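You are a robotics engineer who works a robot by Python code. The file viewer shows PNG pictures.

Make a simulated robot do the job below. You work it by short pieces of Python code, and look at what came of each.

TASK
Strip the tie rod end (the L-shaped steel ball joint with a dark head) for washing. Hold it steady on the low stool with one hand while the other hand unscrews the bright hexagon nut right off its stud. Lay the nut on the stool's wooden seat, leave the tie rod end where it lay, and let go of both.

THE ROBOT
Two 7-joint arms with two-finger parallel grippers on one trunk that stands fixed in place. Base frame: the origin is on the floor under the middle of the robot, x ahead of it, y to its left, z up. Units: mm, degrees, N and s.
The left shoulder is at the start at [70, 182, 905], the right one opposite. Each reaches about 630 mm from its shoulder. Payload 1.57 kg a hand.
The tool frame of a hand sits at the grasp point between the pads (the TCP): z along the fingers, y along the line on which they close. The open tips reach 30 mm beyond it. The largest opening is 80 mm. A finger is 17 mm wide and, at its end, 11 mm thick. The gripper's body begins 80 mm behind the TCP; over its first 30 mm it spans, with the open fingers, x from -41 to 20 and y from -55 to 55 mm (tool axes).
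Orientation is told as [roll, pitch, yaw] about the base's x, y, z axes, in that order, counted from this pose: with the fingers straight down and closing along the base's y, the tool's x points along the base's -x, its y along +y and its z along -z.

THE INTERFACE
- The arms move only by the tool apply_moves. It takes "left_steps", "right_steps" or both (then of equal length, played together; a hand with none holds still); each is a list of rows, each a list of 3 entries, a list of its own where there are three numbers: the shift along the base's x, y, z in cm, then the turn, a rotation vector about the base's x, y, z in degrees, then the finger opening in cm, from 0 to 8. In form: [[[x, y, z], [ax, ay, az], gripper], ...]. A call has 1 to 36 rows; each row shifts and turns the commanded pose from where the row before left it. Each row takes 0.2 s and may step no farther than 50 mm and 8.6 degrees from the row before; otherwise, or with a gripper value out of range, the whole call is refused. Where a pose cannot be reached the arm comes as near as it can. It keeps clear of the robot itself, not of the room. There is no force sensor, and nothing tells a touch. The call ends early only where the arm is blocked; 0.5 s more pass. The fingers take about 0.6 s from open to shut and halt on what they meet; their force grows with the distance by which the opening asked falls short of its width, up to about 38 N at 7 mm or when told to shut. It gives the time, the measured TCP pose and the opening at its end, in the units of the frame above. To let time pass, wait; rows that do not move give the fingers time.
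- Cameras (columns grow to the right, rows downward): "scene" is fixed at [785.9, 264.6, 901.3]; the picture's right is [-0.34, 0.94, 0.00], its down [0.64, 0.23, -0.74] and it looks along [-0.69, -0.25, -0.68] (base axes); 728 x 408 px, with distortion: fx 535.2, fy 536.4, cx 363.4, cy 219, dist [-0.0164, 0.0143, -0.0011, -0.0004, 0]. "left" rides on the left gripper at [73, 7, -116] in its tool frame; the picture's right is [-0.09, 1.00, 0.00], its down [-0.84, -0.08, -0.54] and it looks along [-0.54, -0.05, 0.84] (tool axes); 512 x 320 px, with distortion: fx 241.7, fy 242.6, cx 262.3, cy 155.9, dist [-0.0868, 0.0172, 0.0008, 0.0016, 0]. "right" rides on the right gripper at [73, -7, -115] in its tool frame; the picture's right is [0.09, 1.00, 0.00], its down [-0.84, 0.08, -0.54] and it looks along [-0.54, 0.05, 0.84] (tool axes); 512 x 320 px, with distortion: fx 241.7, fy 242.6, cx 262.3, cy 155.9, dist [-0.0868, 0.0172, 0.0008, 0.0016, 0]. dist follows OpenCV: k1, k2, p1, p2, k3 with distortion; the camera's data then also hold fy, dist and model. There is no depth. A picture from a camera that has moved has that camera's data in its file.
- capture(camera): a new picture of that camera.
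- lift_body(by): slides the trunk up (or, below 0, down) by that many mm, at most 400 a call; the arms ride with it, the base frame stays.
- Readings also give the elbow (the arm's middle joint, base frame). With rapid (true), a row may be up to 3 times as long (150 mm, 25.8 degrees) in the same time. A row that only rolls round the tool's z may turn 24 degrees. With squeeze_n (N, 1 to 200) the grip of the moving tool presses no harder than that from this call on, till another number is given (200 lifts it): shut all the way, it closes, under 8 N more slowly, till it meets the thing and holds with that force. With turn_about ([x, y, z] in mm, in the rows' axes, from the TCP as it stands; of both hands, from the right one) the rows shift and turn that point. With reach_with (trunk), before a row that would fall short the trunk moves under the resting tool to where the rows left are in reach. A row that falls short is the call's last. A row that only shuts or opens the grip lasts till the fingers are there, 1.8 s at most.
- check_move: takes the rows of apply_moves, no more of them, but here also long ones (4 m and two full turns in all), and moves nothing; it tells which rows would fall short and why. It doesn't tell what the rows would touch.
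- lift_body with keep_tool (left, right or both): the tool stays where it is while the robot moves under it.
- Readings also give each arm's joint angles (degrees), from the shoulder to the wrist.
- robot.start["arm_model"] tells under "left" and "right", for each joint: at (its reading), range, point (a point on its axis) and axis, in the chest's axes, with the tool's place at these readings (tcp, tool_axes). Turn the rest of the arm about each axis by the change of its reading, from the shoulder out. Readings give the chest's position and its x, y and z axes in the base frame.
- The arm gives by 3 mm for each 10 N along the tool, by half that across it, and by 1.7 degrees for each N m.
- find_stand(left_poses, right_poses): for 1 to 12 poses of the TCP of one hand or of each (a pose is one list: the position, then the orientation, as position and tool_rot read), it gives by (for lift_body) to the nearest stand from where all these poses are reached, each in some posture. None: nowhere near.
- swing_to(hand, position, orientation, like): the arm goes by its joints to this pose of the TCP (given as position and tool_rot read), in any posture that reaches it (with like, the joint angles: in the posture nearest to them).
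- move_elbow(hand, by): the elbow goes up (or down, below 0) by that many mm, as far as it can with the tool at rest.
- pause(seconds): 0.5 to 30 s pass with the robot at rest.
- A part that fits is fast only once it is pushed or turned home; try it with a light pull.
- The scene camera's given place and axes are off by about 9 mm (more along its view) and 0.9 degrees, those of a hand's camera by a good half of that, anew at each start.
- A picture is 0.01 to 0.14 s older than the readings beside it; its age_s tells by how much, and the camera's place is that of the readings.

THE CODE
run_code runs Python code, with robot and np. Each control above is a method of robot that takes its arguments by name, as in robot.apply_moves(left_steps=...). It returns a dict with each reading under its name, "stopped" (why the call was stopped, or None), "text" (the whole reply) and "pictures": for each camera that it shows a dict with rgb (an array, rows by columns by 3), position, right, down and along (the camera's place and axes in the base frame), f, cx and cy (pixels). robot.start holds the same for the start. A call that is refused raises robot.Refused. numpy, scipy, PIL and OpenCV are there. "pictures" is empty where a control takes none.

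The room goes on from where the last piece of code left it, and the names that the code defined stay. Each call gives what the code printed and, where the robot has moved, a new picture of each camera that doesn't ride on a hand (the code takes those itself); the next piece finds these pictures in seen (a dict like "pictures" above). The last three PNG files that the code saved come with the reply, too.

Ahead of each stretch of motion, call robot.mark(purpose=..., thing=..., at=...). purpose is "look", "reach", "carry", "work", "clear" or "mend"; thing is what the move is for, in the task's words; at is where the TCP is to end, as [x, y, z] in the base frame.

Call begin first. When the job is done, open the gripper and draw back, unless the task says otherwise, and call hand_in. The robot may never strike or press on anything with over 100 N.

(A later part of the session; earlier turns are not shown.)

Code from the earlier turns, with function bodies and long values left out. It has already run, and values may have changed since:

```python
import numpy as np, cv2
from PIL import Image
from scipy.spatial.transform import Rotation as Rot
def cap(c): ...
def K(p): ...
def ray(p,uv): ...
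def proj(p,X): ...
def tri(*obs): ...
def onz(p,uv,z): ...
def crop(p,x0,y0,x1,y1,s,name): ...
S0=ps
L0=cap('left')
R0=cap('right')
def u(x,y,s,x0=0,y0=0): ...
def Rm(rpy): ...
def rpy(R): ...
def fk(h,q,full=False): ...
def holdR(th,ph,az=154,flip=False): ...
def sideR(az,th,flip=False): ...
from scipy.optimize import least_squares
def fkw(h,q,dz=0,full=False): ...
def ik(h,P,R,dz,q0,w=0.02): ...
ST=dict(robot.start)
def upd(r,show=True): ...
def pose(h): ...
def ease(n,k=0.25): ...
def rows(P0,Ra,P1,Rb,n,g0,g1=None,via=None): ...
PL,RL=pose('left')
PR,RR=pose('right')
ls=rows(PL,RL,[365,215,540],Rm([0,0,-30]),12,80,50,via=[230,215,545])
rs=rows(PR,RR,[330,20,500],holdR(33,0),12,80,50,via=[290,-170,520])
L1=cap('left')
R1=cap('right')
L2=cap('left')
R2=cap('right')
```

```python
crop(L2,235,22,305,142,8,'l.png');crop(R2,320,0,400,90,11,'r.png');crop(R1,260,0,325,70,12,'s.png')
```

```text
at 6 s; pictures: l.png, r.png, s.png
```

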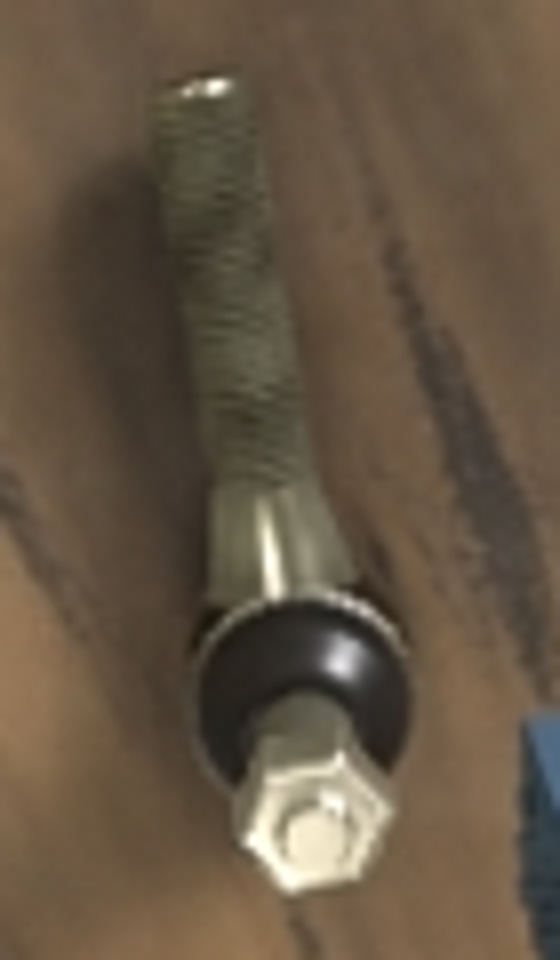

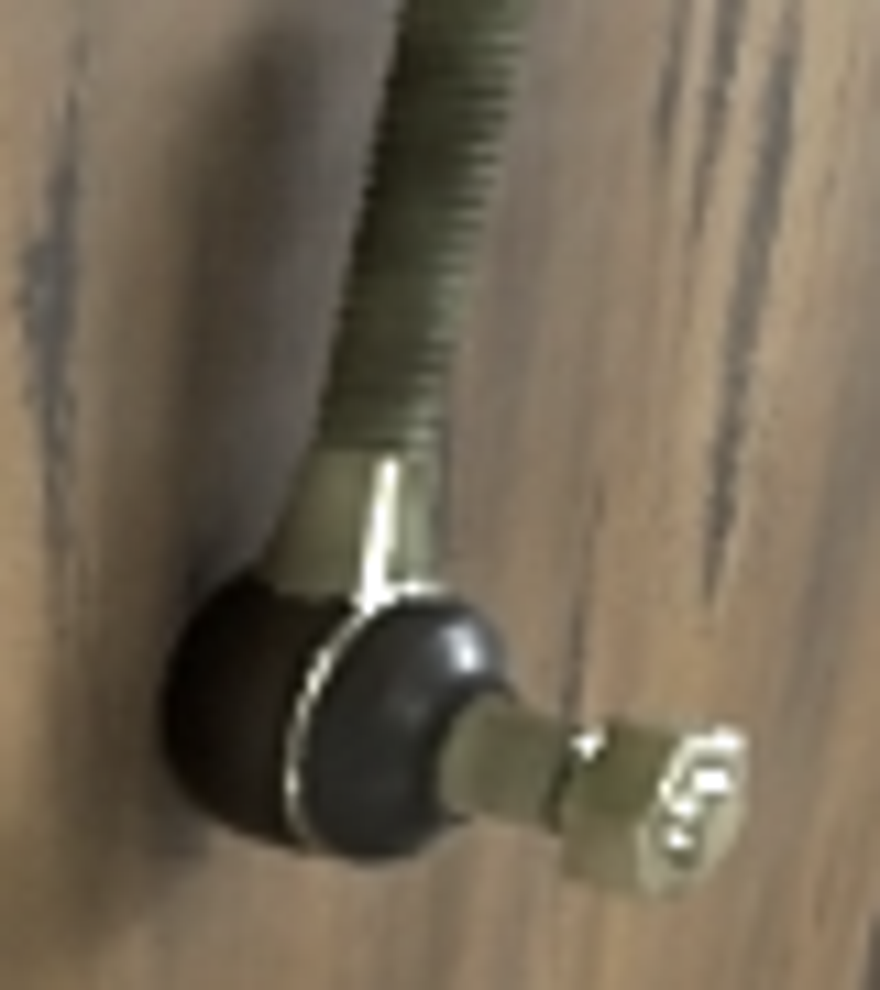

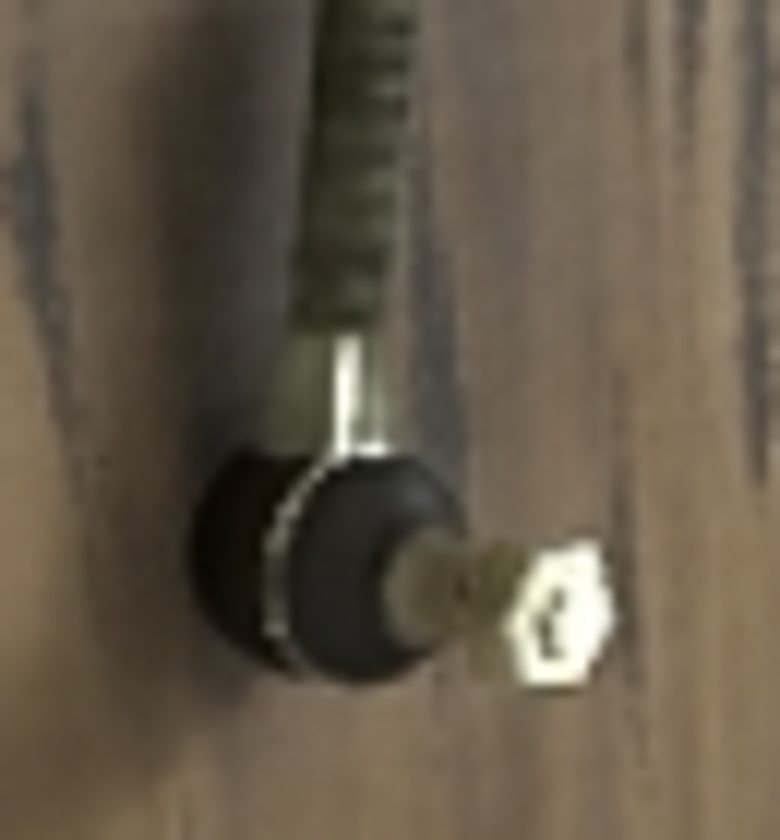

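```python
VIEWS={}
def addview(name,p,h):
    if h=='scene': VIEWS[name]=dict(p=p,h=h,P=np.zeros(3),R=np.eye(3));return
    P,R=pose(h);VIEWS[name]=dict(p=p,h=h,P=P,R=R)
# nominal mounts from present reading
MNT={}
for h,p in(('left',L2),('right',R2)):
    P,R=pose(h);MNT[h]=(R.T@(p['position']-P),R.T@np.array([p['right'],p['down'],p['along']]).T);print(h,MNT[h][0].round(2),MNT[h][1].round(3))
def addv(name,p,h):
    C=np.array([p['right'],p['down'],p['along']]).T
    U,_,Vt=np.linalg.svd(C);C=U@Vt
    VIEWS[name]=dict(p=p,h=h,c=np.array(p['position'],float),C=C)
for n,p,h in(('S0',S0,'scene'),('L0',L0,'left'),('L1',L1,'left'),('L2',L2,'left'),('R0',R0,'right'),('R1',R1,'right'),('R2',R2,'right')): addv(n,p,h)
CAL={h:np.zeros(6) for h in('scene','left','right')}
def cam(name,cal=None):
    v=VIEWS[name];e=(cal or CAL)[v['h']]
    C=v['C']@Rot.from_rotvec(e[3:],degrees=True).as_matrix();c=v['c']+v['C']@e[:3]
    q=dict(v['p']);q.update(position=c,right=C[:,0],down=C[:,1],along=C[:,2]);return q
def ortho(p,z,x0,x1,y0,y1,res):
    xs=np.arange(x0,x1,res);ys=np.arange(y0,y1,res);X,Y=np.meshgrid(xs,ys,indexing='ij')
    W=np.c_[X.ravel(),Y.ravel(),np.full(X.size,z)]
    Cc=(W-p['position'])@np.array([p['right'],p['down'],p['along']]).T
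    x=Cc[:,0]/Cc[:,2];y=Cc[:,1]/Cc[:,2];r2=x*x+y*y;k1,k2,p1,p2,_=p['dist'];d=1+k1*r2+k2*r2*r2
    uu=p['f']*(x*d+2*p1*x*y+p2*(r2+2*x*x))+p['cx'];vv=p['fy']*(y*d+p1*(r2+2*y*y)+2*p2*x*y)+p['cy']
    uu[Cc[:,2]<=1]=-99
    return cv2.remap(p['rgb'],uu.reshape(X.shape).astype('f'),vv.reshape(X.shape).astype('f'),cv2.INTER_CUBIC)
ims=[ortho(cam(n),243,170,560,100,450,1) for n in VIEWS]
ims.append(ims[0]*0)
Image.fromarray(np.vstack([np.hstack(ims[:4]),np.hstack(ims[4:])])).save('s.png')
```

```text
left [  71.77    7.27 -116.36] [[-0.091 -0.839 -0.536]
 [ 0.996 -0.078 -0.048]
 [-0.002 -0.538  0.843]]
right [  73.91   -5.83 -115.15] [[ 0.093 -0.837 -0.539]
 [ 0.996  0.077  0.052]
 [-0.002 -0.542  0.84 ]]
at 6 s; pictures: s.png
```

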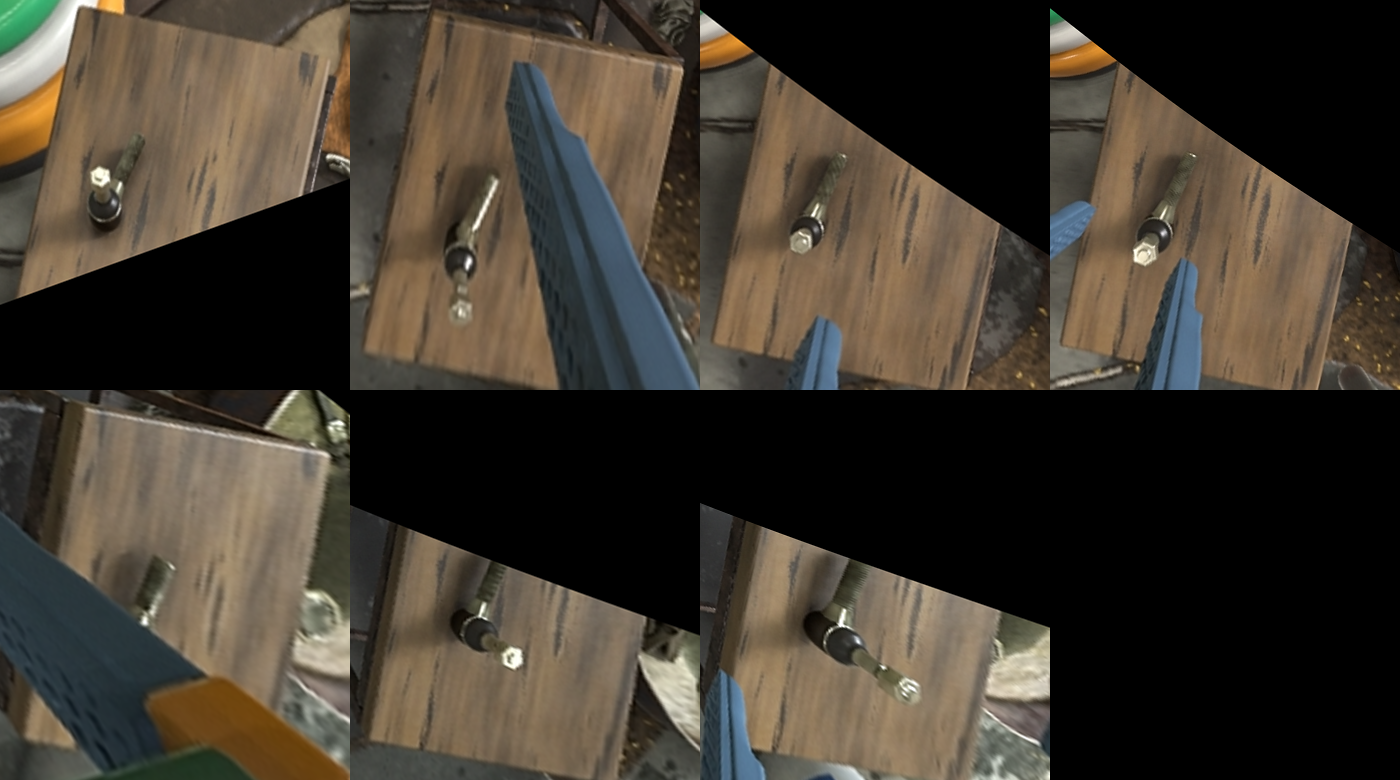

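```python
import itertools
def gripmask(name):
    v=VIEWS[name];im=v['p']['rgb'].astype(float)
    r,g,b=im[...,0],im[...,1],im[...,2]
    bad=((b>r*1.25+4)&(b>g*1.03))|((g>r*1.3+6))|((r>b*3+20))
    bad=cv2.morphologyEx(bad.astype('u1'),cv2.MORPH_OPEN,np.ones((2,2)))
    bad=cv2.dilate(bad,np.ones((7,7)))
    if v['h']!='scene': bad[232:,70:460]=1
    bad[:2]=1;bad[-2:]=1;bad[:,:2]=1;bad[:,-2:]=1
    return 1-bad
HEAD=np.array([392,208,243.]);AZ=154
def partmask(name):
    p=cam(name);m=np.ones(p['rgb'].shape[:2],'u1');a=np.array([np.cos(np.radians(AZ)),np.sin(np.radians(AZ)),0])
    pts=[(HEAD+[0,0,t],24 if t<45 else 17) for t in range(8,78,6)]+[(HEAD+a*t+[0,0,16],16) for t in range(0,85,6)]
    for X,r in pts:
        d=(X-p['position'])@p['along']
        if d<20: continue
        uv=proj(p,X)[0]
        if abs(uv).max()<2000: cv2.circle(m,tuple(int(x) for x in uv.round()),int(r*p['f']/d*1.1)+1,0,-1)
    return m
def prep(name,z,box,res,seat):
    p=cam(name);im=ortho(p,z,*box,res)
    q=dict(p);q['rgb']=(gripmask(name)*(partmask(name) if seat else 1)*255).astype('u1');m=ortho(q,z,*box,res)>250
    if seat:
        pm=np.zeros(m.shape,'u1');poly=np.array([[190,186],[236,424],[555,358],[505,122]])
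        cv2.fillPoly(pm,[((poly-[box[0],box[2]])/res)[:,::-1].astype('i4')],1);m&=pm>0
    g=np.log(im.astype('f').mean(2)+10);mf=m.astype('f')
    def bl(s): return cv2.GaussianBlur(g*mf,(0,0),s)/(cv2.GaussianBlur(mf,(0,0),s)+1e-6)
    return ((bl(1.0)-bl(6))*mf).astype('f'),m
def match(names,z,box,res,seat,W=18,SR=14,step=18,thr=.75):
    D={n:prep(n,z,box,res,seat) for n in names};out=[]
    for a,b in itertools.combinations(names,2):
        A,ma=D[a];B,mb=D[b]
        for i in range(W+SR,A.shape[0]-W-SR,step):
            for j in range(W+SR,A.shape[1]-W-SR,step):
                if ma[i-W:i+W+1,j-W:j+W+1].mean()<.97 or mb[i-W:i+W+1,j-W:j+W+1].mean()<.9: continue
                T=A[i-W:i+W+1,j-W:j+W+1]
                if T.std()<.015: continue
                c=cv2.matchTemplate(B[i-W-SR:i+W+SR+1,j-W-SR:j+W+SR+1],T,cv2.TM_CCOEFF_NORMED)
                k,l=np.unravel_index(c.argmax(),c.shape)
                if c[k,l]<thr or min(k,l)==0 or max(k,l)==2*SR: continue
                gk=np.array([c[k+1,l]-c[k-1,l],c[k,l+1]-c[k,l-1]])/2
                hxy=(c[k+1,l+1]+c[k-1,l-1]-c[k+1,l-1]-c[k-1,l+1])/4
                H=-np.array([[c[k+1,l]+c[k-1,l]-2*c[k,l],hxy],[hxy,c[k,l+1]+c[k,l-1]-2*c[k,l]]])
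                w,V=np.linalg.eigh(H)
                if w[0]<=1e-3: continue
                d=np.linalg.solve(H,gk)
                if abs(d).max()>1.5: continue
                Xa=np.array([box[0]+i*res,box[2]+j*res,z]);Xb=Xa+np.r_[(np.array([k,l])-SR+d)*res,0]
                Wt=(V*np.sqrt(w/ (1-c[k,l]+.03))).T/res*2
                out.append((a,proj(cam(a),Xa)[0],b,proj(cam(b),Xb)[0],Wt,seat))
    return out
names=list(VIEWS)
M1=match(names,243,(150,590,80,470),1,True)
M0=match(names,0,(-200,1100,-700,500),3,False,W=14,SR=12,step=20,thr=.7)
from collections import Counter
print(len(M1),Counter((m[0],m[2]) for m in M1));print(len(M0),Counter((m[0],m[2]) for m in M0))
```

```text
362 Counter({('L1', 'L2'): 59, ('S0', 'R0'): 52, ('L1', 'R1'): 36, ('L0', 'R0'): 34, ('L2', 'R1'): 33, ('R1', 'R2'): 27, ('S0', 'L0'): 20, ('L1', 'R2'): 16, ('L2', 'R2'): 15, ('L0', 'L1'): 13, ('S0', 'L1'): 10, ('S0', 'L2'): 9, ('L0', 'L2'): 9, ('L1', 'R0'): 9, ('L2', 'R0'): 9, ('L0', 'R1'): 5, ('L0', 'R2'): 3, ('S0', 'R1'): 2, ('R0', 'R2'): 1})
644 Counter({('L0', 'R0'): 58, ('L1', 'L2'): 58, ('L1', 'R0'): 55, ('R1', 'R2'): 53, ('S0', 'L1'): 45, ('S0', 'L0'): 41, ('L0', 'L1'): 41, ('S0', 'R0'): 40, ('R0', 'R1'): 36, ('L2', 'R0'): 32, ('R0', 'R2'): 29, ('S0', 'L2'): 27, ('L0', 'L2'): 20, ('L1', 'R1'): 20, ('L1', 'R2'): 20, ('L0', 'R1'): 18, ('L2', 'R2'): 18, ('L2', 'R1'): 12, ('L0', 'R2'): 11, ('S0', 'R1'): 5, ('S0', 'R2'): 5})
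at 6 s; pictures: none, as the robot has not moved
```

```python
crop(L2,195,100,325,150,8,'l.png');crop(R2,195,110,325,160,8,'r.png')
for h,p in(('left',L2),('right',R2)):
    P,R=pose(h)
    nom=dict(p);nom.update(position=np.array([73,7,-116.]) if h=='left' else np.array([73,-7,-115.]),right=MNT[h][1][:,0],down=MNT[h][1][:,1],along=MNT[h][1][:,2])
    for s in(-1,1):
        uv=proj(nom,[[8.5,s*25,30],[-8.5,s*25,30],[8.5,s*34,30]])
        print(h,s,((uv-[195,100 if h=='left' else 110]+.5)*8).round())
```

```text
left -1 [[225. 186.]
 [260. 364.]
 [119. 195.]]
left 1 [[832. 133.]
 [835. 317.]
 [943. 124.]]
right -1 [[243.  50.]
 [241. 234.]
 [132.  41.]]
right 1 [[853. 101.]
 [819. 280.]
 [961. 111.]]
at 6 s; pictures: l.png, r.png
```

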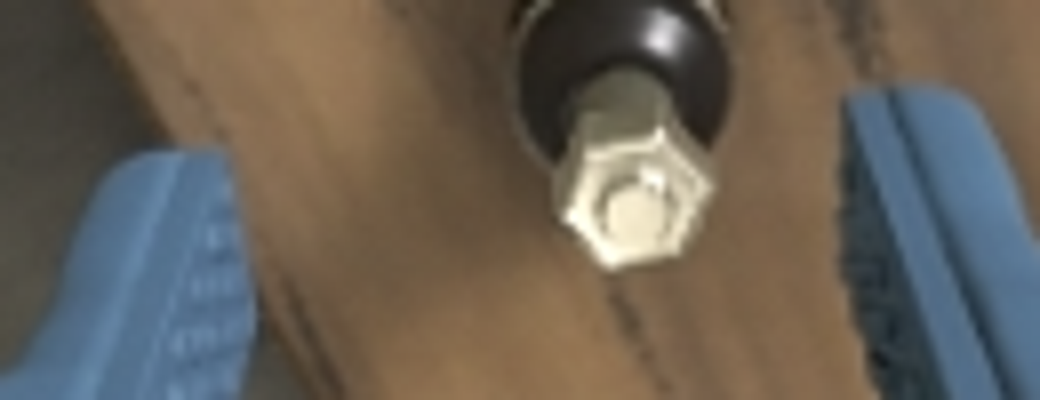

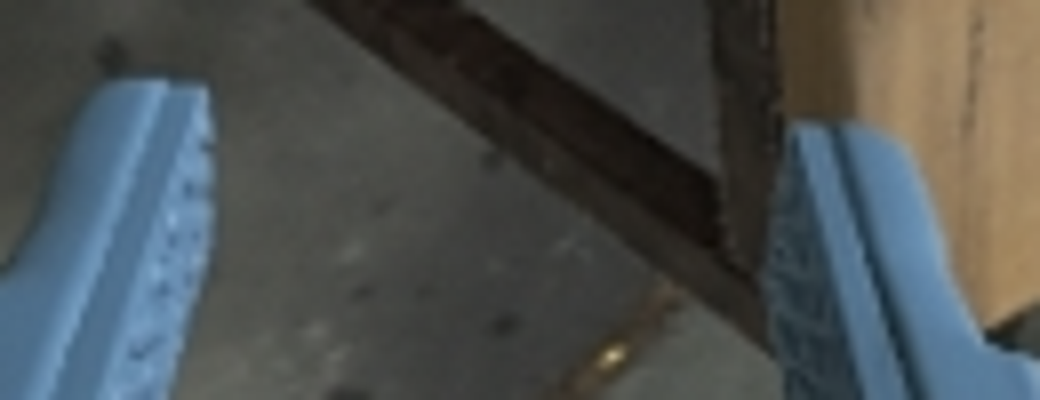

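```python
for n,P,rr in(('L0',[87.1,188.2,517.7],[1.1,-5.3,-12.3]),('L1',[363.6,216.4,538.9],[0.1,-0.2,-29.8]),('L2',[363.1,216.3,410.2],[0.1,-0.3,-29.8]),('R0',[87.2,-190.8,516.4],[-0.9,-5.2,12.3]),('R1',[328.2,20.7,499.1],[32.9,0.3,-25.9]),('R2',[329.5,19.8,370.1],[32.9,0.3,-25.9])):
    v=VIEWS[n];R=Rm(rr);v['P']=np.array(P);v['R']=R;print(n,(R.T@(v['c']-P)).round(2),(R.T@v['C']).round(3).ravel())
```

```text
L0 [  71.47    7.71 -114.46] [-0.092 -0.838 -0.538  0.996 -0.077 -0.05   0.001 -0.54   0.842]
L1 [  70.61    8.51 -115.63] [-0.093 -0.838 -0.538  0.996 -0.078 -0.051  0.001 -0.54   0.841]
L2 [  71.77    7.27 -116.36] [-0.091 -0.839 -0.536  0.996 -0.078 -0.048 -0.002 -0.538  0.843]
R0 [  72.8    -6.13 -115.99] [ 0.093 -0.837 -0.539  0.996  0.078  0.051 -0.    -0.541  0.841]
R1 [  73.29   -5.83 -116.23] [ 0.093 -0.837 -0.539  0.996  0.077  0.052 -0.002 -0.542  0.84 ]
R2 [  73.91   -5.83 -115.15] [ 0.093 -0.837 -0.539  0.996  0.077  0.052 -0.002 -0.542  0.84 ]
at 6 s; pictures: none, as the robot has not moved
```

```python
def orth(C):
    U,_,Vt=np.linalg.svd(C);return U@Vt
MN={'left':(np.array([72.3,7.2,-115.6]),orth(np.array([[-0.092,-0.838,-0.538],[0.996,-0.0775,-0.050],[0,-0.540,0.842]]))),
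    'right':(np.array([72.7,-6.6,-115.6]),orth(np.array([[0.093,-0.838,-0.539],[0.996,0.0775,0.051],[0,-0.541,0.841]])))}
TIP={'left':[u(x,y,8,195,100) for x,y in((228,150),(258,325),(843,97),(842,272))],'right':[u(x,y,8,195,110) for x,y in((205,85),(213,245),(792,124),(762,285))]}
SCR={'left':[u(x,y,2) for x,y in((238.5,564),(357,563),(673,549),(806,537))],'right':[u(x,y,2) for x,y in((261.5,536),(372,543),(645,554.5),(749,556))]}
def toolcam(h,cal=None):
    e=(cal or CAL)[h];c,C=MN[h];C2=C@Rot.from_rotvec(e[3:],degrees=True).as_matrix()
    q=dict(L0);q.update(position=c+C@e[:3],right=C2[:,0],down=C2[:,1],along=C2[:,2]);return q
OFF={}
def cam(name,cal=None,off=None):
    v=VIEWS[name];e=(cal or CAL)[v['h']]+(off if off is not None else OFF).get(name,np.zeros(6))
    C=v['C']@Rot.from_rotvec(e[3:],degrees=True).as_matrix();c=v['c']+v['C']@e[:3]
    q=dict(v['p']);q.update(position=c,right=C[:,0],down=C[:,1],along=C[:,2]);return q
def norm_pts(name,uv):
    p=VIEWS[name]['p'];x=cv2.undistortPoints(np.array(uv,float).reshape(-1,1,2),K(p),np.array(p['dist'],float))[:,0];return np.c_[x,np.ones(len(x))]
def BA(M,names):
    G={}
    for m in M: G.setdefault((m[0],m[2],m[5]),[]).append(m)
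    G={k:(norm_pts(k[0],[m[1] for m in v]),norm_pts(k[1],[m[3] for m in v]),np.array([m[4] for m in v])) for k,v in G.items()}
    hn=[n for n in names if n[0]!='S']
    def unpack(x):
        cal={'scene':x[:6],'left':x[6:12],'right':x[12:18]};off={n:x[26+6*i:32+6*i] for i,n in enumerate(hn)};return cal,off
    def f(x,parts=False):
        cal,off=unpack(x);z0,w,zt,sx,sz,sa,sb,zf=x[18:26];cs={n:cam(n,cal,off) for n in names};r1=[];r0=[]
        def hit(n,d,z):
            p=cs[n];D=d@np.array([p['right'],p['down'],p['along']]);return p['position'][:2]+D[:,:2]*((z-p['position'][2])/D[:,2])[:,None]
        for (a,b,seat),(da,db,Wt) in G.items():
            z=z0 if seat else zf;e=np.einsum('nij,nj->ni',Wt,hit(a,da,z)-hit(b,db,z))
            e=e/np.sqrt(np.sqrt(1+(e**2).sum(1)/2))[:,None]
            (r1 if seat else r0).append(e.ravel()*.5)
        rt=[]
        for h,g in(('left',25),('right',25.1)):
            q=toolcam(h,cal)
            rt.append(((proj(q,[[w,-g,zt],[-w,-g,zt],[w,g,zt],[-w,g,zt]])-TIP[h])/.5).ravel())
            rt.append(((proj(q,[[sx,y,sz] for y in(-sa,-sb,sb,sa)])-SCR[h])/.5).ravel())
        pr=[x[:3]/6,x[3:6]/.6,x[6:9]/3.5,x[9:12]/.4,x[12:15]/3.5,x[15:18]/.4,[(w-8.3)/.5,(zt-30)/.7,(sx-20)/2,zf/2]]+[np.r_[o[:3]/.5,o[3:]/.1] for o in off.values()]
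        if parts: return [np.concatenate(t) for t in(r1,r0,rt,pr)]
        return np.concatenate(r1+r0+rt+pr)
    x0=np.r_[CAL['scene'],CAL['left'],CAL['right'],243,8.3,30,20,-88,33,19,0,np.zeros(6*len(hn))]
    s=least_squares(f,x0);cal,off=unpack(s.x);sd=np.sqrt(np.diag(np.linalg.inv(s.jac.T@s.jac)))
    pp=f(s.x,True);print([round(float(np.sqrt((t**2).mean())),2) for t in pp]);print('tips/screws',(pp[2]*.5).round(1))
    print({k:v.round(2) for k,v in cal.items()},s.x[18:26].round(2),sd[6:26].round(2));print({k:v.round(2).tolist() for k,v in off.items()})
    return cal,off,s.x[18]
cal,off,Z0=BA(M1+M0,names)
```

```text
[0.23, 0.36, 0.54, 0.82]
tips/screws [ 0.2 -0.   0.5 -0.5 -0.4  0.1 -0.   0.3  0.1  0.4 -0.2  0.1  0.2 -0.4
 -0.3  0.1  0.5 -0.2 -0.3  0.4 -0.3 -0.2  0.3 -0.2 -0.2 -0.4  0.2  0.2
 -0.3  0.1  0.3 -0.1]
{'scene': array([ 7.26, -0.8 ,  3.26, -0.01, -0.39, -0.36]), 'left': array([-0.97,  2.69, -0.38, -0.08,  0.19, -0.04]), 'right': array([ 4.36, -0.79, -9.27, -0.09, -0.23,  0.92])} [258.04   8.05  28.97  19.3  -87.84  32.57  17.88  -3.42] [0.2  0.36 0.74 0.07 0.07 0.07 0.14 0.37 0.75 0.07 0.06 0.07 0.66 0.13
 0.6  1.19 0.98 0.71 0.39 0.93]
{'L0': [-0.09, 0.28, -0.08, -0.02, 0.02, 0.08], 'L1': [-0.46, -0.54, -0.43, 0.04, 0.07, -0.02], 'L2': [0.89, 0.14, 0.11, -0.04, -0.06, -0.04], 'R0': [0.29, 0.31, 0.62, 0.02, 0.01, 0.02], 'R1': [-0.52, 0.47, 0.01, -0.04, -0.04, 0.03], 'R2': [-0.26, -0.06, -0.7, -0.03, -0.05, -0.0]}
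at 6 s; pictures: none, as the robot has not moved
```

```python
CAL=cal;OFF=off
print('nut',tri((cam('S0'),u(448,400,8,370,300)),(cam('L2'),u(314,838,8,235,22)),(cam('R2'),u(706,810,11,320,0)),(cam('R1'),u(568,618,12,260,0))))
HEAD=np.array([392,208,Z0])
M1=match(names,Z0,(150,590,80,470),1,True,SR=5,step=14,thr=.7)
M0=match(names,-2,(-200,1100,-700,500),3,False,W=14,SR=5,step=20,thr=.7)
print(len(M1),len(M0))
cal,off,Z0=BA(M1+M0,names);CAL=cal;OFF=off
print('nut',tri((cam('S0'),u(448,400,8,370,300)),(cam('L2'),u(314,838,8,235,22)),(cam('R2'),u(706,810,11,320,0)),(cam('R1'),u(568,618,12,260,0))))
ims=[ortho(cam(n),Z0,170,560,100,450,1) for n in VIEWS]
ims.append(np.mean([ims[i] for i in(0,2,3,5,6)],0).astype('u1'))
Image.fromarray(np.vstack([np.hstack(ims[:4]),np.hstack(ims[4:])])).save('s.png')
```

```text
nut (array([393.6, 209.7, 322.6]), [0.2, 0.8, 0.7, 0.2])
626 640
[0.13, 0.2, 0.55, 0.86]
tips/screws [ 0.2 -0.1  0.5 -0.5 -0.4  0.1 -0.1  0.2  0.1  0.4 -0.2  0.1  0.2 -0.4
 -0.3  0.   0.5 -0.2 -0.3  0.3 -0.3 -0.2  0.2 -0.2 -0.2 -0.4  0.3  0.2
 -0.2  0.1  0.3 -0.1]
{'scene': array([ 7.73, -1.08,  3.19, -0.03, -0.42, -0.35]), 'left': array([-0.99,  2.73, -0.64, -0.1 ,  0.21, -0.04]), 'right': array([ 4.34, -0.74, -9.51, -0.1 , -0.22,  0.91])} [258.16   8.06  28.82  19.42 -88.12  32.54  17.87  -3.34] [0.19 0.35 0.71 0.06 0.07 0.07 0.13 0.35 0.73 0.07 0.06 0.07 0.64 0.13
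 0.59 1.17 0.97 0.7  0.39 0.87]
{'L0': [-0.17, 0.24, -0.07, -0.01, 0.02, 0.08], 'L1': [-0.48, -0.56, -0.58, 0.04, 0.08, -0.01], 'L2': [1.03, 0.12, 0.19, -0.05, -0.06, -0.04], 'R0': [0.36, 0.39, 0.65, 0.03, -0.02, 0.03], 'R1': [-0.64, 0.51, -0.09, -0.05, -0.02, 0.04], 'R2': [-0.29, -0.05, -0.62, -0.04, -0.03, -0.01]}
nut (array([393.7, 209.8, 322.7]), [0.2, 0.9, 0.7, 0.2])
at 6 s; pictures: s.png
```

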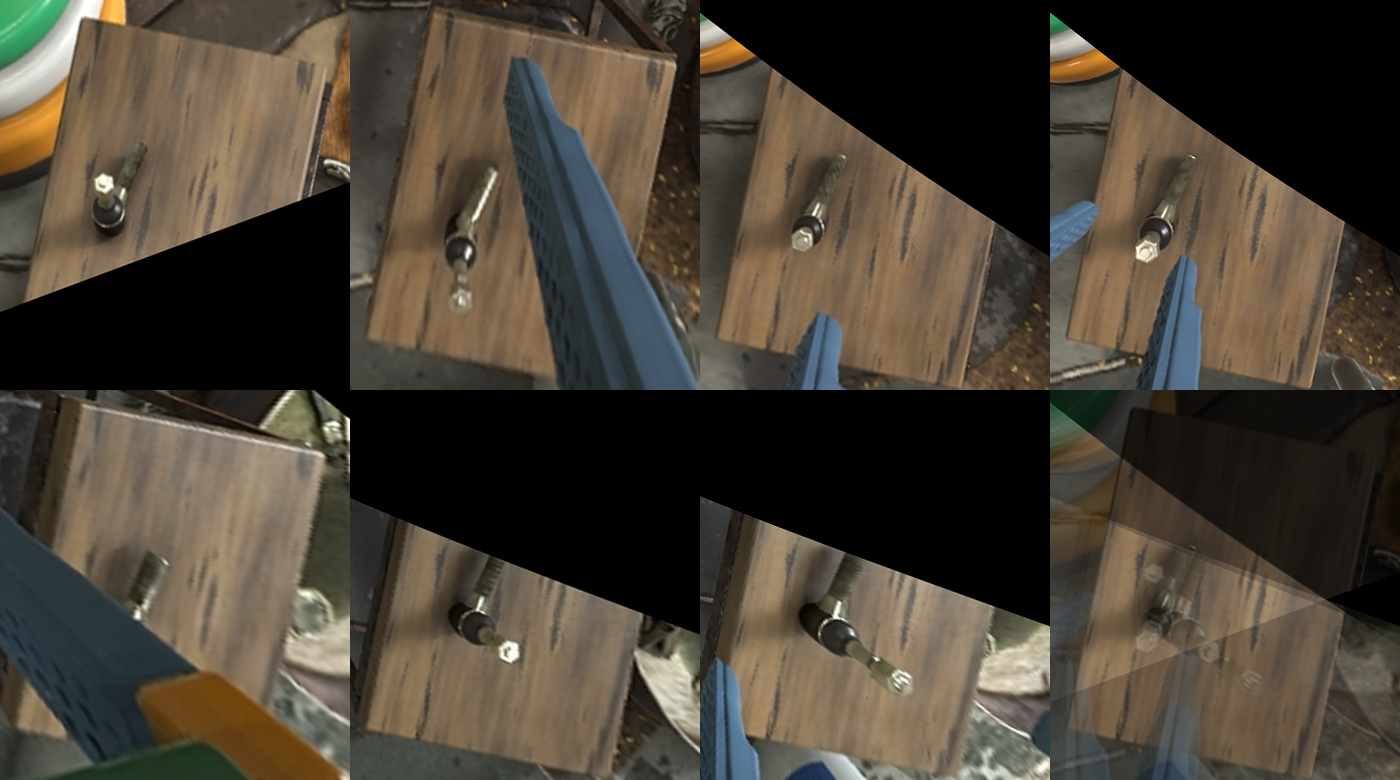

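```python
E=[('L2',u(x,y,8,235,22)) for x,y in((157,130),(183,300),(210,460),(257,110),(290,300),(312,460))]+[('R2',u(x,y,11,320,0)) for x,y in((402,10),(362,200),(320,430),(533,10),(490,200),(440,430))]+[('R1',u(x,y,12,260,0)) for x,y in((318,10),(295,310),(418,10),(380,310))]+[('S0',u(x,y,8,370,300)) for x,y in((520,435),(675,285),(580,480),(735,330))]
def dirv(az,el=0): az,el=np.radians([az,el]);return np.array([np.cos(az)*np.cos(el),np.sin(az)*np.cos(el),np.sin(el)])
def fcyl(x):
    a=dirv(x[2],x[3]);p=np.array([350,x[0],x[1]]);r=[]
    for n,uv in E:
        o,d=ray(cam(n),uv);c=np.cross(a,d);r.append(abs((p-o)@c)/np.linalg.norm(c)-x[4])
    return r
s=least_squares(fcyl,[230,270,154,0,7]);print(s.x.round(2),s.fun.round(1));SH=s.x
# ring points
RG=[('L2',u(x,y,8,235,22)) for x,y in((195,690),(215,635),(260,602),(320,594),(380,620),(410,680))]+[('R2',u(x,y,11,320,0)) for x,y in((295,800),(300,730),(320,675),(370,610),(430,590))]+[('R1',u(x,y,12,260,0)) for x,y in((275,620),(275,555),(295,500),(335,460))]+[('S0',u(x,y,8,370,300)) for x,y in((337,555),(372,612),(440,632),(500,605),(520,565))]
s=least_squares(lambda x:[np.linalg.norm(onz(cam(n),uv,x[2])[:2]-x[:2])-x[3] for n,uv in RG],[393,210,282,15]);print('ring',s.x.round(2),s.fun.round(1));RING=s.x
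# nut top corners in L2
for z in(318,320):
    c=np.array([onz(cam('L2'),u(x,y,8,235,22),z)[:2] for x,y in((265,778),(343,760),(395,815),(366,880),(290,893),(240,835))]);m=c.mean(0)
    print(z,m.round(1),np.linalg.norm(c-m,axis=1).round(1),(np.degrees(np.arctan2(*(c-m).T[::-1]))%60).round())
print('shank end',tri((cam('L2'),u(203,90,8,235,22)),(cam('S0'),u(705,300,8,370,300)),(cam('L0'),u(388,140,12,290,150))))
def circ(c,r,ax=(0,0,1),n=48,ph=0):
    ax=np.array(ax,float);e1=np.cross(ax,[0,0,1.]) if abs(ax[2])<.9 else np.cross([0,1.,0],ax);e1/=np.linalg.norm(e1);e2=np.cross(ax,e1)
    t=np.linspace(0,2*np.pi,n+1)+np.radians(ph);return np.array(c)+r*(np.outer(np.cos(t),e1)+np.outer(np.sin(t),e2))
def over(p,box,s,curves,name=None):
    x0,y0,x1,y1=box;im=np.array(Image.fromarray(p['rgb'][y0:y1,x0:x1]).resize(((x1-x0)*s,(y1-y0)*s),Image.BICUBIC))
    for c in curves:
        uv=(proj(p,c)-[x0,y0]+.5)*s-.5;cv2.polylines(im,[(uv*16).astype('i4')],False,(255,40,40),1,cv2.LINE_AA,4)
    if name:Image.fromarray(im).save(name)
    return im
a=dirv(SH[2],SH[3]);p0=np.array([350,SH[0],SH[1]]);t0=(RING[:2]-p0[:2])@a[:2];print('axis at head',(p0+a*t0).round(1))
cv_=[circ(RING[:3],RING[3]),circ([*RING[:2],Z0],14)]+[circ(p0+a*(t0+t),SH[4],a) for t in(30,50,70,80)]+[circ([393.7,209.8,z],9.8,n=6,ph=20) for z in(309,319)]
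over(cam('L2'),(235,22,305,142),8,cv_,'l.png');over(cam('R2'),(320,0,400,90),11,cv_,'r.png');over(cam('S0'),(400,325,475,395),12,cv_,'s.png');
```

```text
[ 2.3021e+02  2.7138e+02  1.5524e+02 -2.7000e-01  6.2900e+00] [-0.5  0.1  0.3  0.3  0.7  0.4  0.2  0.4 -0.2  0.1  0.   0.2  0.  -0.5
 -0.1 -1.  -0.1  0.4 -0.4 -0.5]
ring [394.63 210.   281.06  15.  ] [-0.4  0.1  0.1  0.2  0.3 -0.2 -0.  -0.1 -0.1 -0.1 -0.1  0.1 -0.   0.2
  0.   0.1  0.2 -0.  -0.2 -0. ]
318 [395.7 209.5] [9.  9.2 9.5 9.4 9.3 9.2] [9. 7. 5. 7. 6. 1.]
320 [394.8 210. ] [8.9 9.1 9.4 9.3 9.2 9.1] [9. 7. 5. 7. 6. 1.]
shank end (array([325.4, 241.6, 273.8]), [0.8, 0.7, 0.2])
axis at head [394.5 209.7 271.6]
at 6 s; pictures: l.png, r.png, s.png
```

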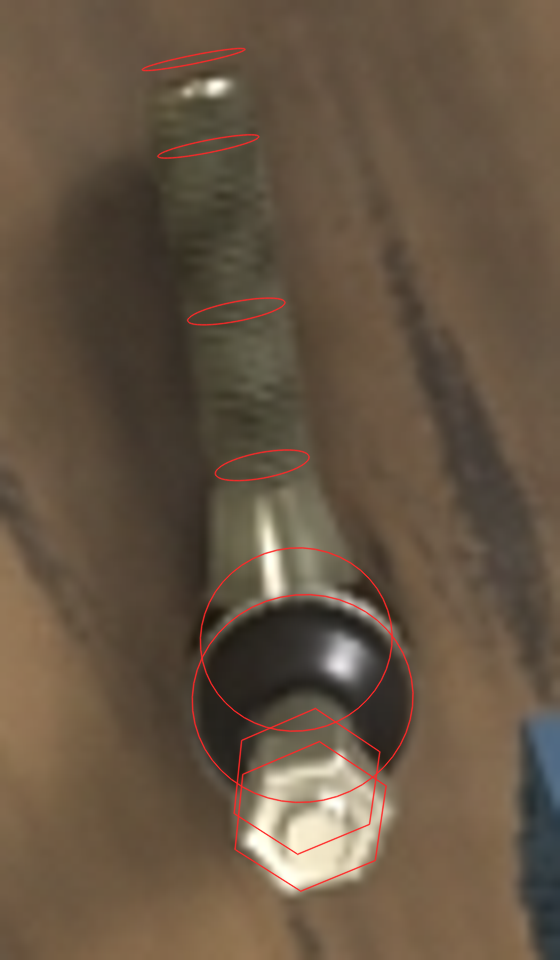

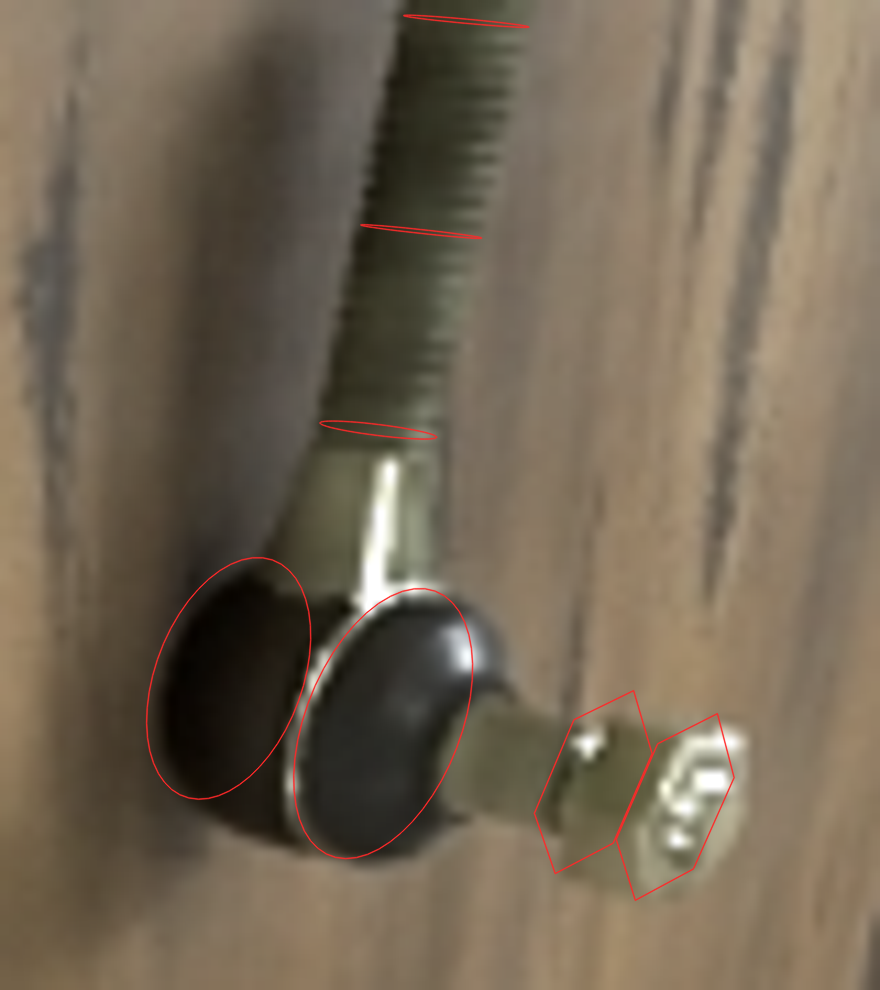

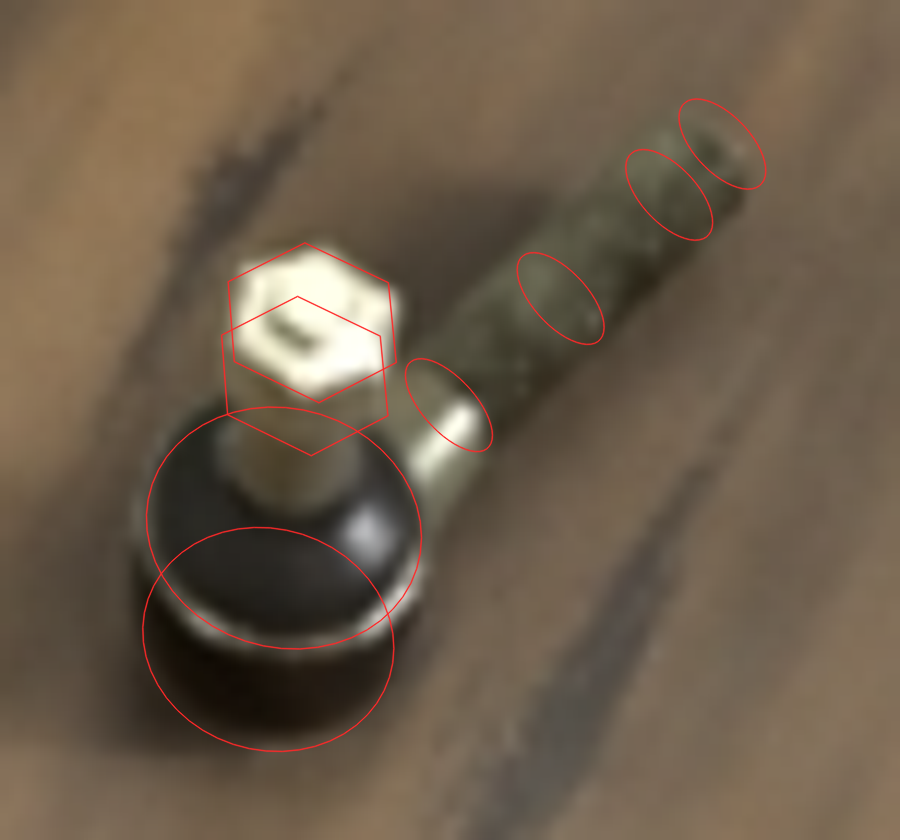

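```python
HEAD=np.array([394.6,210.0,Z0]);AZ=155.2;ZS=271.4
def holdP(th,ph,t,d,off=0):
    R=holdR(th,ph,AZ);X=np.r_[HEAD[:2],ZS]+dirv(AZ)*t
    return X+R[:,2]*(d-29.5)+R[:,1]*off,R
for t in(55,62):
 for th in(30,32,34,36):
    out=[]
    for ph in(-3,0,3,6):
        P,R=holdP(th,ph,t,3)
        out.append((ph,robot.find_stand(right_poses=[list(P)+list(rpy(R))]).get('by')))
    print(t,th,out)
print(holdP(33,0,62,3))
for dz in(-300,-330,-360,-390):
    P,R=holdP(33,0,62,3);q,e=ik('right',P,R,dz,[50,-10,-50,60,30,-60,100]);print(dz,q.round(),round(e,1),fkw('right',q,dz,True)[2][[3,5]].round().tolist())
    for q0 in([40,30,-20,90,40,-100,-60],[60,60,-70,90,80,-90,-60]):
        q,e=ik('left',np.array([394.6,210,341]),Rm([0,0,-120]),dz,q0);print('  L',q.round(),round(e,1),fkw('left',q,dz,True)[2][3].round())
```

```text
55 30 [(-3, None), (0, None), (3, None), (6, None)]
55 32 [(-3, -400.0), (0, -400.0), (3, None), (6, None)]
55 34 [(-3, -400.0), (0, -400.0), (3, -400.0), (6, -400.0)]
55 36 [(-3, -400.0), (0, -400.0), (3, -400.0), (6, -400.0)]
62 30 [(-3, None), (0, None), (3, None), (6, None)]
62 32 [(-3, -400.0), (0, None), (3, None), (6, None)]
62 34 [(-3, -400.0), (0, -400.0), (3, -400.0), (6, None)]
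62 36 [(-3, -400.0), (0, -400.0), (3, -400.0), (6, -400.0)]
(array([332.26387193, 222.90413629, 293.62477005]), array([[-0.90777748,  0.35178212,  0.22844998],
       [ 0.41945208,  0.76132625,  0.49441105],
       [ 0.        ,  0.54463904, -0.83867057]]))
-300 [ 55. -23. -87.  56.  45. -54. 108.] 0.4 [[230.0, -75.0, 497.0], [284.0, 119.0, 470.0]]
  L [  45.   32.  -32.   90.   49. -114.  -90.] 0.0 [221. 290. 483.]
  L [ 68.  47. -72.  90.  75. -92. -79.] 0.0 [229. 327. 550.]
-330 [ 53. -23. -76.  62.  38. -64. 104.] 0.0 [[228.0, -76.0, 463.0], [284.0, 119.0, 470.0]]
  L [  52.   36.  -38.   92.   58. -115.  -85.] 0.0 [229. 301. 477.]
  L [ 72.  47. -70.  92.  78. -97. -78.] 0.0 [231. 328. 532.]
-360 [ 56. -23. -74.  67.  40. -70. 106.] 0.0 [[235.0, -76.0, 443.0], [284.0, 119.0, 470.0]]
  L [  61.   40.  -45.   92.   67. -115.  -81.] 0.0 [236. 310. 474.]
  L [  76.   47.  -69.   92.   81. -102.  -77.] 0.0 [234. 328. 514.]
-390 [ 62. -23. -73.  70.  45. -73. 109.] 0.0 [[245.0, -76.0, 431.0], [284.0, 119.0, 470.0]]
  L [  71.   42.  -51.   91.   75. -115.  -79.] 0.0 [241. 316. 471.]
  L [  81.   46.  -67.   91.   84. -106.  -77.] 0.0 [238. 326. 497.]
at 6 s; pictures: scene
```

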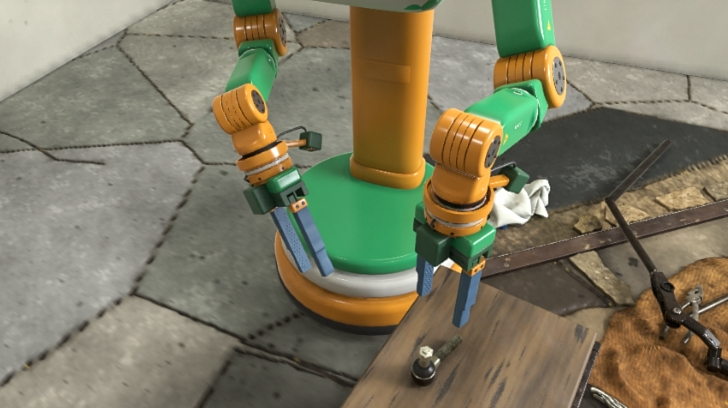

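```python
PR,RR=pose('right');PL,RL=pose('left')
def one(P0,Ra,P1,Rb,g): return [[((np.array(P1)-P0)/10).tolist(),Rot.from_matrix(Rb@Ra.T).as_rotvec(degrees=True).tolist(),g/10]]
for dz in(-300,-330,-360,-390,-420,-450,-480,-510):
    up=np.array([0,0,-130-dz])
    for th in(33,35):
        P,R=holdP(th,0,60,3)
        st=one(PR,RR,PR+up,RR,30)+one(PR+up,RR,P+up-R[:,2]*40,R,30)+one(P+up-R[:,2]*40,R,P+up,R,20)
        ls=one(PL,RL,PL+up+[30,60,80],RL,30)+[[[0,0,0],[0,0,0],3]]*2
        print(dz,th,robot.check_move(right_steps=st,left_steps=ls)['text'].replace('\n',' | ')[:420])
```

```text
-300 33 right hand would fall short: row 3 (row 3: the arm would meet the robot's body; short by 10.0 mm and 0.0 degrees; no clear posture reaches the last pose from here; it does with the tool turned by [13.0, 4.0, 6.0] degrees about the base axes; with reach_with the robot looks for a place from which the rows are in reach)
-300 35 right hand would fall short: row 3 (row 3: the arm would meet the robot's body; short by 10.0 mm and 0.0 degrees; the last pose is in reach with the trunk moved by -250.0 mm; with reach_with the robot looks for a place from which the rows are in reach)
-330 33 every row is in reach
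-330 35 every row is in reach
-360 33 every row is in reach
-360 35 every row is in reach
-390 33 every row is in reach
-390 35 every row is in reach
-420 33 every row is in reach
-420 35 every row is in reach
-450 33 every row is in reach
-450 35 every row is in reach
-480 33 left hand would fall short: row 1, 2, 3 (row 1: joint 3, 6 at its end (1 is at the shoulder); short by 23.0 mm and 0.0 degrees; the last pose is in reach with the trunk moved by 100.0 mm; with reach_with the robot looks for a place from which the rows are in reach)
-480 35 left hand would fall short: row 1, 2, 3 (row 1: joint 3, 6 at its end (1 is at the shoulder); short by 23.0 mm and 0.0 degrees; the last pose is in reach with the trunk moved by 100.0 mm; with reach_with the robot looks for a place from which the rows are in reach)
-510 33 left hand would fall short: row 1, 2, 3 (row 1: joint 3, 6 at its end (1 is at the shoulder); short by 52.0 mm and 0.0 degrees; the last pose is in reach with the trunk moved by 150.0 mm; with reach_with the robot looks for a place from which the rows are in reach)
-510 35 left hand would fall short: row 1, 2, 3 (row 1: joint 3, 6 at its end (1 is at the shoulder); short by 52.0 mm and 0.0 degrees; the last pose is in reach with the trunk moved by 150.0 mm; with reach_with the robot looks for a place from which the rows are in reach)
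at 6 s; pictures: scene
```

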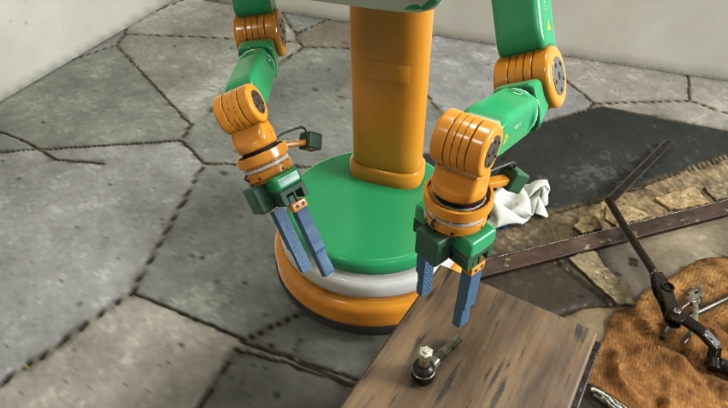

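```python
Z=[[0,0,0],[0,0,0],2.5]
for dz in(-360,-390,-420):
    up=np.array([0,0,-130-dz])
    for th,t in((30,60),(31,60),(32,60),(33,65)):
        P,R=holdP(th,0,t,3)
        st=one(PR,RR,PR+up,RR,30)+one(PR+up,RR,P+up-R[:,2]*40,R,30)+one(P+up-R[:,2]*40,R,P+up,R,20)
        ls=one(PL,RL,PL+up+[30,60,80],RL,30)+[Z]*2
        print(dz,th,t,robot.check_move(right_steps=st,left_steps=ls)['text'].replace('\n',' | ')[:160])
dz=-380;up=np.array([0,0,-130-dz]);P,R=holdP(33,0,60,3)
st=one(PR,RR,PR+up,RR,30)+one(PR+up,RR,P+up-R[:,2]*40,R,30)+one(P+up-R[:,2]*40,R,P+up,R,14)
N=np.array([394.6,210,341])+up
ls=one(PL,RL,PL+up,RL,30)+one(PL+up,RL,N+[0,0,60],Rm([0,0,-120]),30)+[Z]+one(N+[0,0,60],RL,N,RL,25)
for sg in(1,-1):
    l2=ls+[[[0,0,0],[0,0,10*sg],2.5]]*(18 if sg>0 else 14)
    r2=st+[[[0,0,0],[0,0,0],1.4]]*(len(l2)-3)
    print(sg,robot.check_move(right_steps=r2,left_steps=l2)['text'])
```

```text
-360 30 60 right hand would fall short: row 3 (row 3: joint 2 at its end (1 is at the shoulder); short by 10.0 mm and 0.0 degrees; no clear posture reaches the last pose f
-360 31 60 right hand would fall short: row 3 (row 3: the arm would meet the robot's body; short by 10.0 mm and 0.0 degrees; no clear posture reaches the last pose from he
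-360 32 60 every row is in reach
-360 33 65 every row is in reach
-390 30 60 right hand would fall short: row 3 (row 3: joint 2 at its end (1 is at the shoulder); short by 4.0 mm and 0.0 degrees; no clear posture reaches the last pose fr
-390 31 60 every row is in reach
-390 32 60 every row is in reach
-390 33 65 every row is in reach
-420 30 60 right hand would fall short: row 3 (row 3: joint 2 at its end (1 is at the shoulder); short by 4.0 mm and 0.0 degrees; no clear posture reaches the last pose fr
-420 31 60 every row is in reach
-420 32 60 every row is in reach
-420 33 65 every row is in reach
1 every row is in reach
-1 left hand would fall short: row 14, 15, 16, 17, 18 (row 14: joint 7 at its end (1 is at the shoulder); short by 1.0 mm and 5.0 degrees; another posture of the arm reaches the last pose; with reach_with the robot looks for a place from which the rows are in reach)
at 6 s; pictures: scene
```

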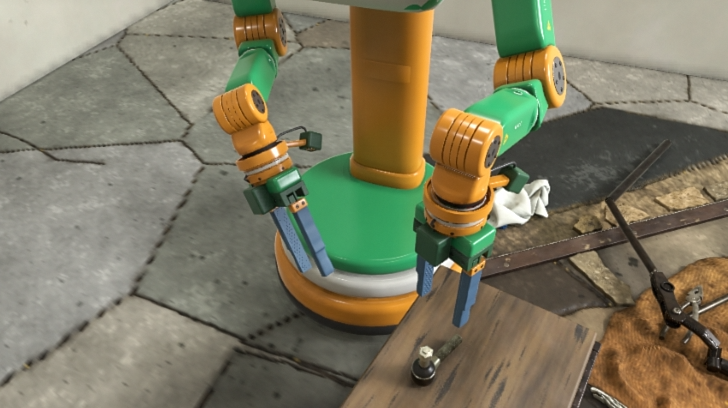

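```python
robot.mark(purpose='reach',thing='tie rod end',at=[329,20,370])
r=upd(robot.lift_body(by=-260,keep_tool='both'))
```

```text
t 7.6 stopped None
left [363.1, 216.0, 409.7] [0.1, -0.3, -29.8] 49.9 [24.1, 22.7, -12.4, 97.7, 28.7, -115.0, -13.8] [173.7, 262.5, 550.2]
right [329.8, 19.5, 370.5] [32.9, 0.3, -25.9] 50.3 [-0.5, -6.8, -21.3, 104.8, 15.6, -82.5, 47.2] [87.9, -148.5, 512.8]
chest [5.3, -4.6, 728.5]
at 8 s; pictures: scene
```

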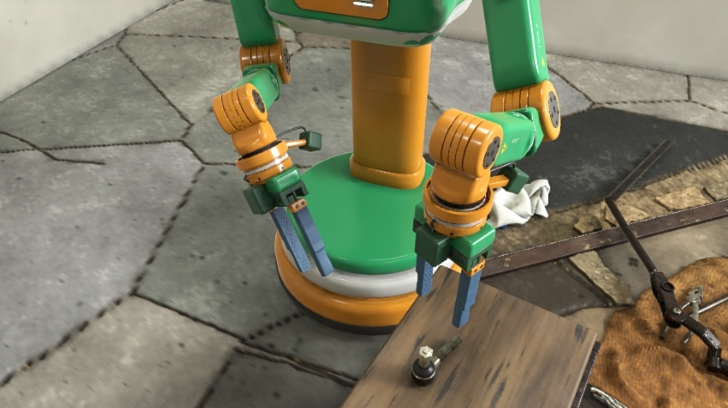

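```python
print(r['text'])
DZ=ST['chest position'][2]-906.1
def swivel(h,P,R,dz,q0):
    out=[];q=np.array(q0,float)
    for j3 in np.arange(-10,-125,-10):
        def f(x):
            qq=np.r_[x[:2],j3,x[2:]];p,T=fkw(h,qq,dz);return np.r_[p-P,200*Rot.from_matrix(T@R.T).as_rotvec()]
        s=least_squares(f,np.delete(q,2));q=np.r_[s.x[:2],j3,s.x[2:]];print(dz,q.round(),round(np.linalg.norm(s.fun),1),fkw(h,q,dz,True)[2][3].round())
PL,RL=pose('left')
swivel('left',PL,RL,DZ,ST['left_joint angles']);swivel('left',PL,RL,-390,[60,30,-10,100,40,-130,0])
```

```text
clock: 7.6
left_position: [363.1, 216.0, 409.7]
left_tool_rot: [0.1, -0.3, -29.8]
left_finger_gap: 49.9
left_joint angles: [24.1, 22.7, -12.4, 97.7, 28.7, -115.0, -13.8]
left_elbow: [173.7, 262.5, 550.2]
left hand out of reach, approached as far as the arm can: row 1
right_position: [329.8, 19.5, 370.5]
right_tool_rot: [32.9, 0.3, -25.9]
right_finger_gap: 50.3
right_joint angles: [-0.5, -6.8, -21.3, 104.8, 15.6, -82.5, 47.2]
right_elbow: [87.9, -148.5, 512.8]
trunk travel left (down, up): [-364.0, 576.0]
chest position: [5.3, -4.6, 728.5]
chest axes: [[1.0, 0.0009, -0.0074], [-0.0008, 1.0, 0.0064], [0.0074, -0.0064, 1.0]]
-177.60000000000002 [  24.   19.  -10.   97.   24. -117.  -16.] 0.0 [176. 251. 546.]
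-177.60000000000002 [  26.   28.  -20.   97.   36. -112.   -7.] 0.0 [178. 280. 561.]
-177.60000000000002 [  31.   36.  -30.   97.   46. -106.    0.] 0.0 [182. 301. 579.]
-177.60000000000002 [  36.   41.  -40.   97.   53. -100.    5.] 0.0 [187. 317. 597.]
-177.60000000000002 [ 42.  46. -50.  97.  59. -95.   9.] 0.0 [193. 328. 614.]
-177.60000000000002 [ 48.  49. -60.  97.  64. -89.  12.] 0.0 [198. 335. 630.]
-177.60000000000002 [ 55.  51. -70.  97.  68. -85.  14.] 0.0 [203. 340. 646.]
-177.60000000000002 [ 62.  52. -80.  97.  72. -80.  16.] 0.0 [208. 342. 661.]
-177.60000000000002 [ 70.  53. -90.  97.  75. -75.  17.] 0.0 [213. 343. 675.]
-177.60000000000002 [  77.   52. -100.   97.   79.  -71.   18.] 0.0 [219. 342. 689.]
-177.60000000000002 [  84.   51. -110.   97.   82.  -66.   19.] 0.0 [225. 340. 704.]
-177.60000000000002 [  91.   49. -120.   97.   86.  -61.   20.] 0.0 [231. 335. 719.]
-390 [  64.   19.  -10.   98.   45. -155.   -0.] 0.0 [268. 251. 443.]
-390 [  67.   28.  -20.   98.   64. -147.   12.] 0.0 [260. 280. 456.]
-390 [  71.   36.  -30.   98.   75. -138.   17.] 0.0 [252. 302. 472.]
-390 [  76.   42.  -40.   98.   83. -131.   19.] 0.0 [244. 317. 489.]
-390 [  82.   46.  -50.   98.   88. -124.   20.] 0.0 [237. 328. 506.]
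-390 [  88.   49.  -60.   98.   93. -118.   19.] 0.0 [230. 335. 522.]
-390 [  95.   51.  -70.   98.   97. -113.   19.] 0.0 [224. 340. 537.]
-390 [ 103.   52.  -80.   98.  101. -108.   18.] 0.0 [219. 343. 552.]
-390 [ 110.   53.  -90.   98.  104. -104.   17.] 0.0 [213. 343. 566.]
-390 [ 117.   52. -100.   98.  108.  -99.   16.] 0.0 [208. 343. 580.]
-390 [ 124.   51. -110.   98.  111.  -94.   14.] 0.0 [203. 340. 595.]
-390 [ 131.   49. -120.   98.  116.  -90.   12.] 0.0 [198. 336. 610.]
at 8 s; pictures: none, as the robot has not moved
```

```python
robot.mark(purpose='reach',thing='nut',at=[363,216,410])
r=upd(robot.move_elbow(hand='left',by=115))
if ST['left_joint angles'][2]<-70:
    r=upd(robot.lift_body(by=-205,keep_tool='both'));print([l for l in r['text'].split('\n') if 'reach' in l])
```

```text
t 9.3 stopped None
left [364.4, 216.5, 410.0] [0.1, -0.1, -29.6] 49.9 [62.8, 53.1, -80.0, 97.8, 72.1, -79.8, 15.0] [205.7, 343.5, 663.3]
right [329.8, 19.5, 370.2] [32.9, 0.3, -25.9] 50.3 [-0.4, -6.8, -21.3, 105.3, 15.6, -83.1, 47.3] [89.3, -146.8, 510.1]
chest [5.7, -4.6, 725.8]
t 10.9 stopped None
left [364.1, 216.4, 410.0] [0.1, -0.1, -29.8] 49.9 [70.5, 55.8, -77.7, 103.3, 78.4, -88.1, 16.6] [203.6, 351.3, 629.9]
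right [328.7, 19.3, 370.4] [32.9, 0.3, -25.9] 50.3 [3.5, -9.0, -21.9, 115.9, 14.7, -97.3, 52.1] [103.1, -138.8, 457.1]
chest [5.0, -4.4, 673.2]
['right hand out of reach, approached as far as the arm can: row 1']
at 11 s; pictures: scene
```

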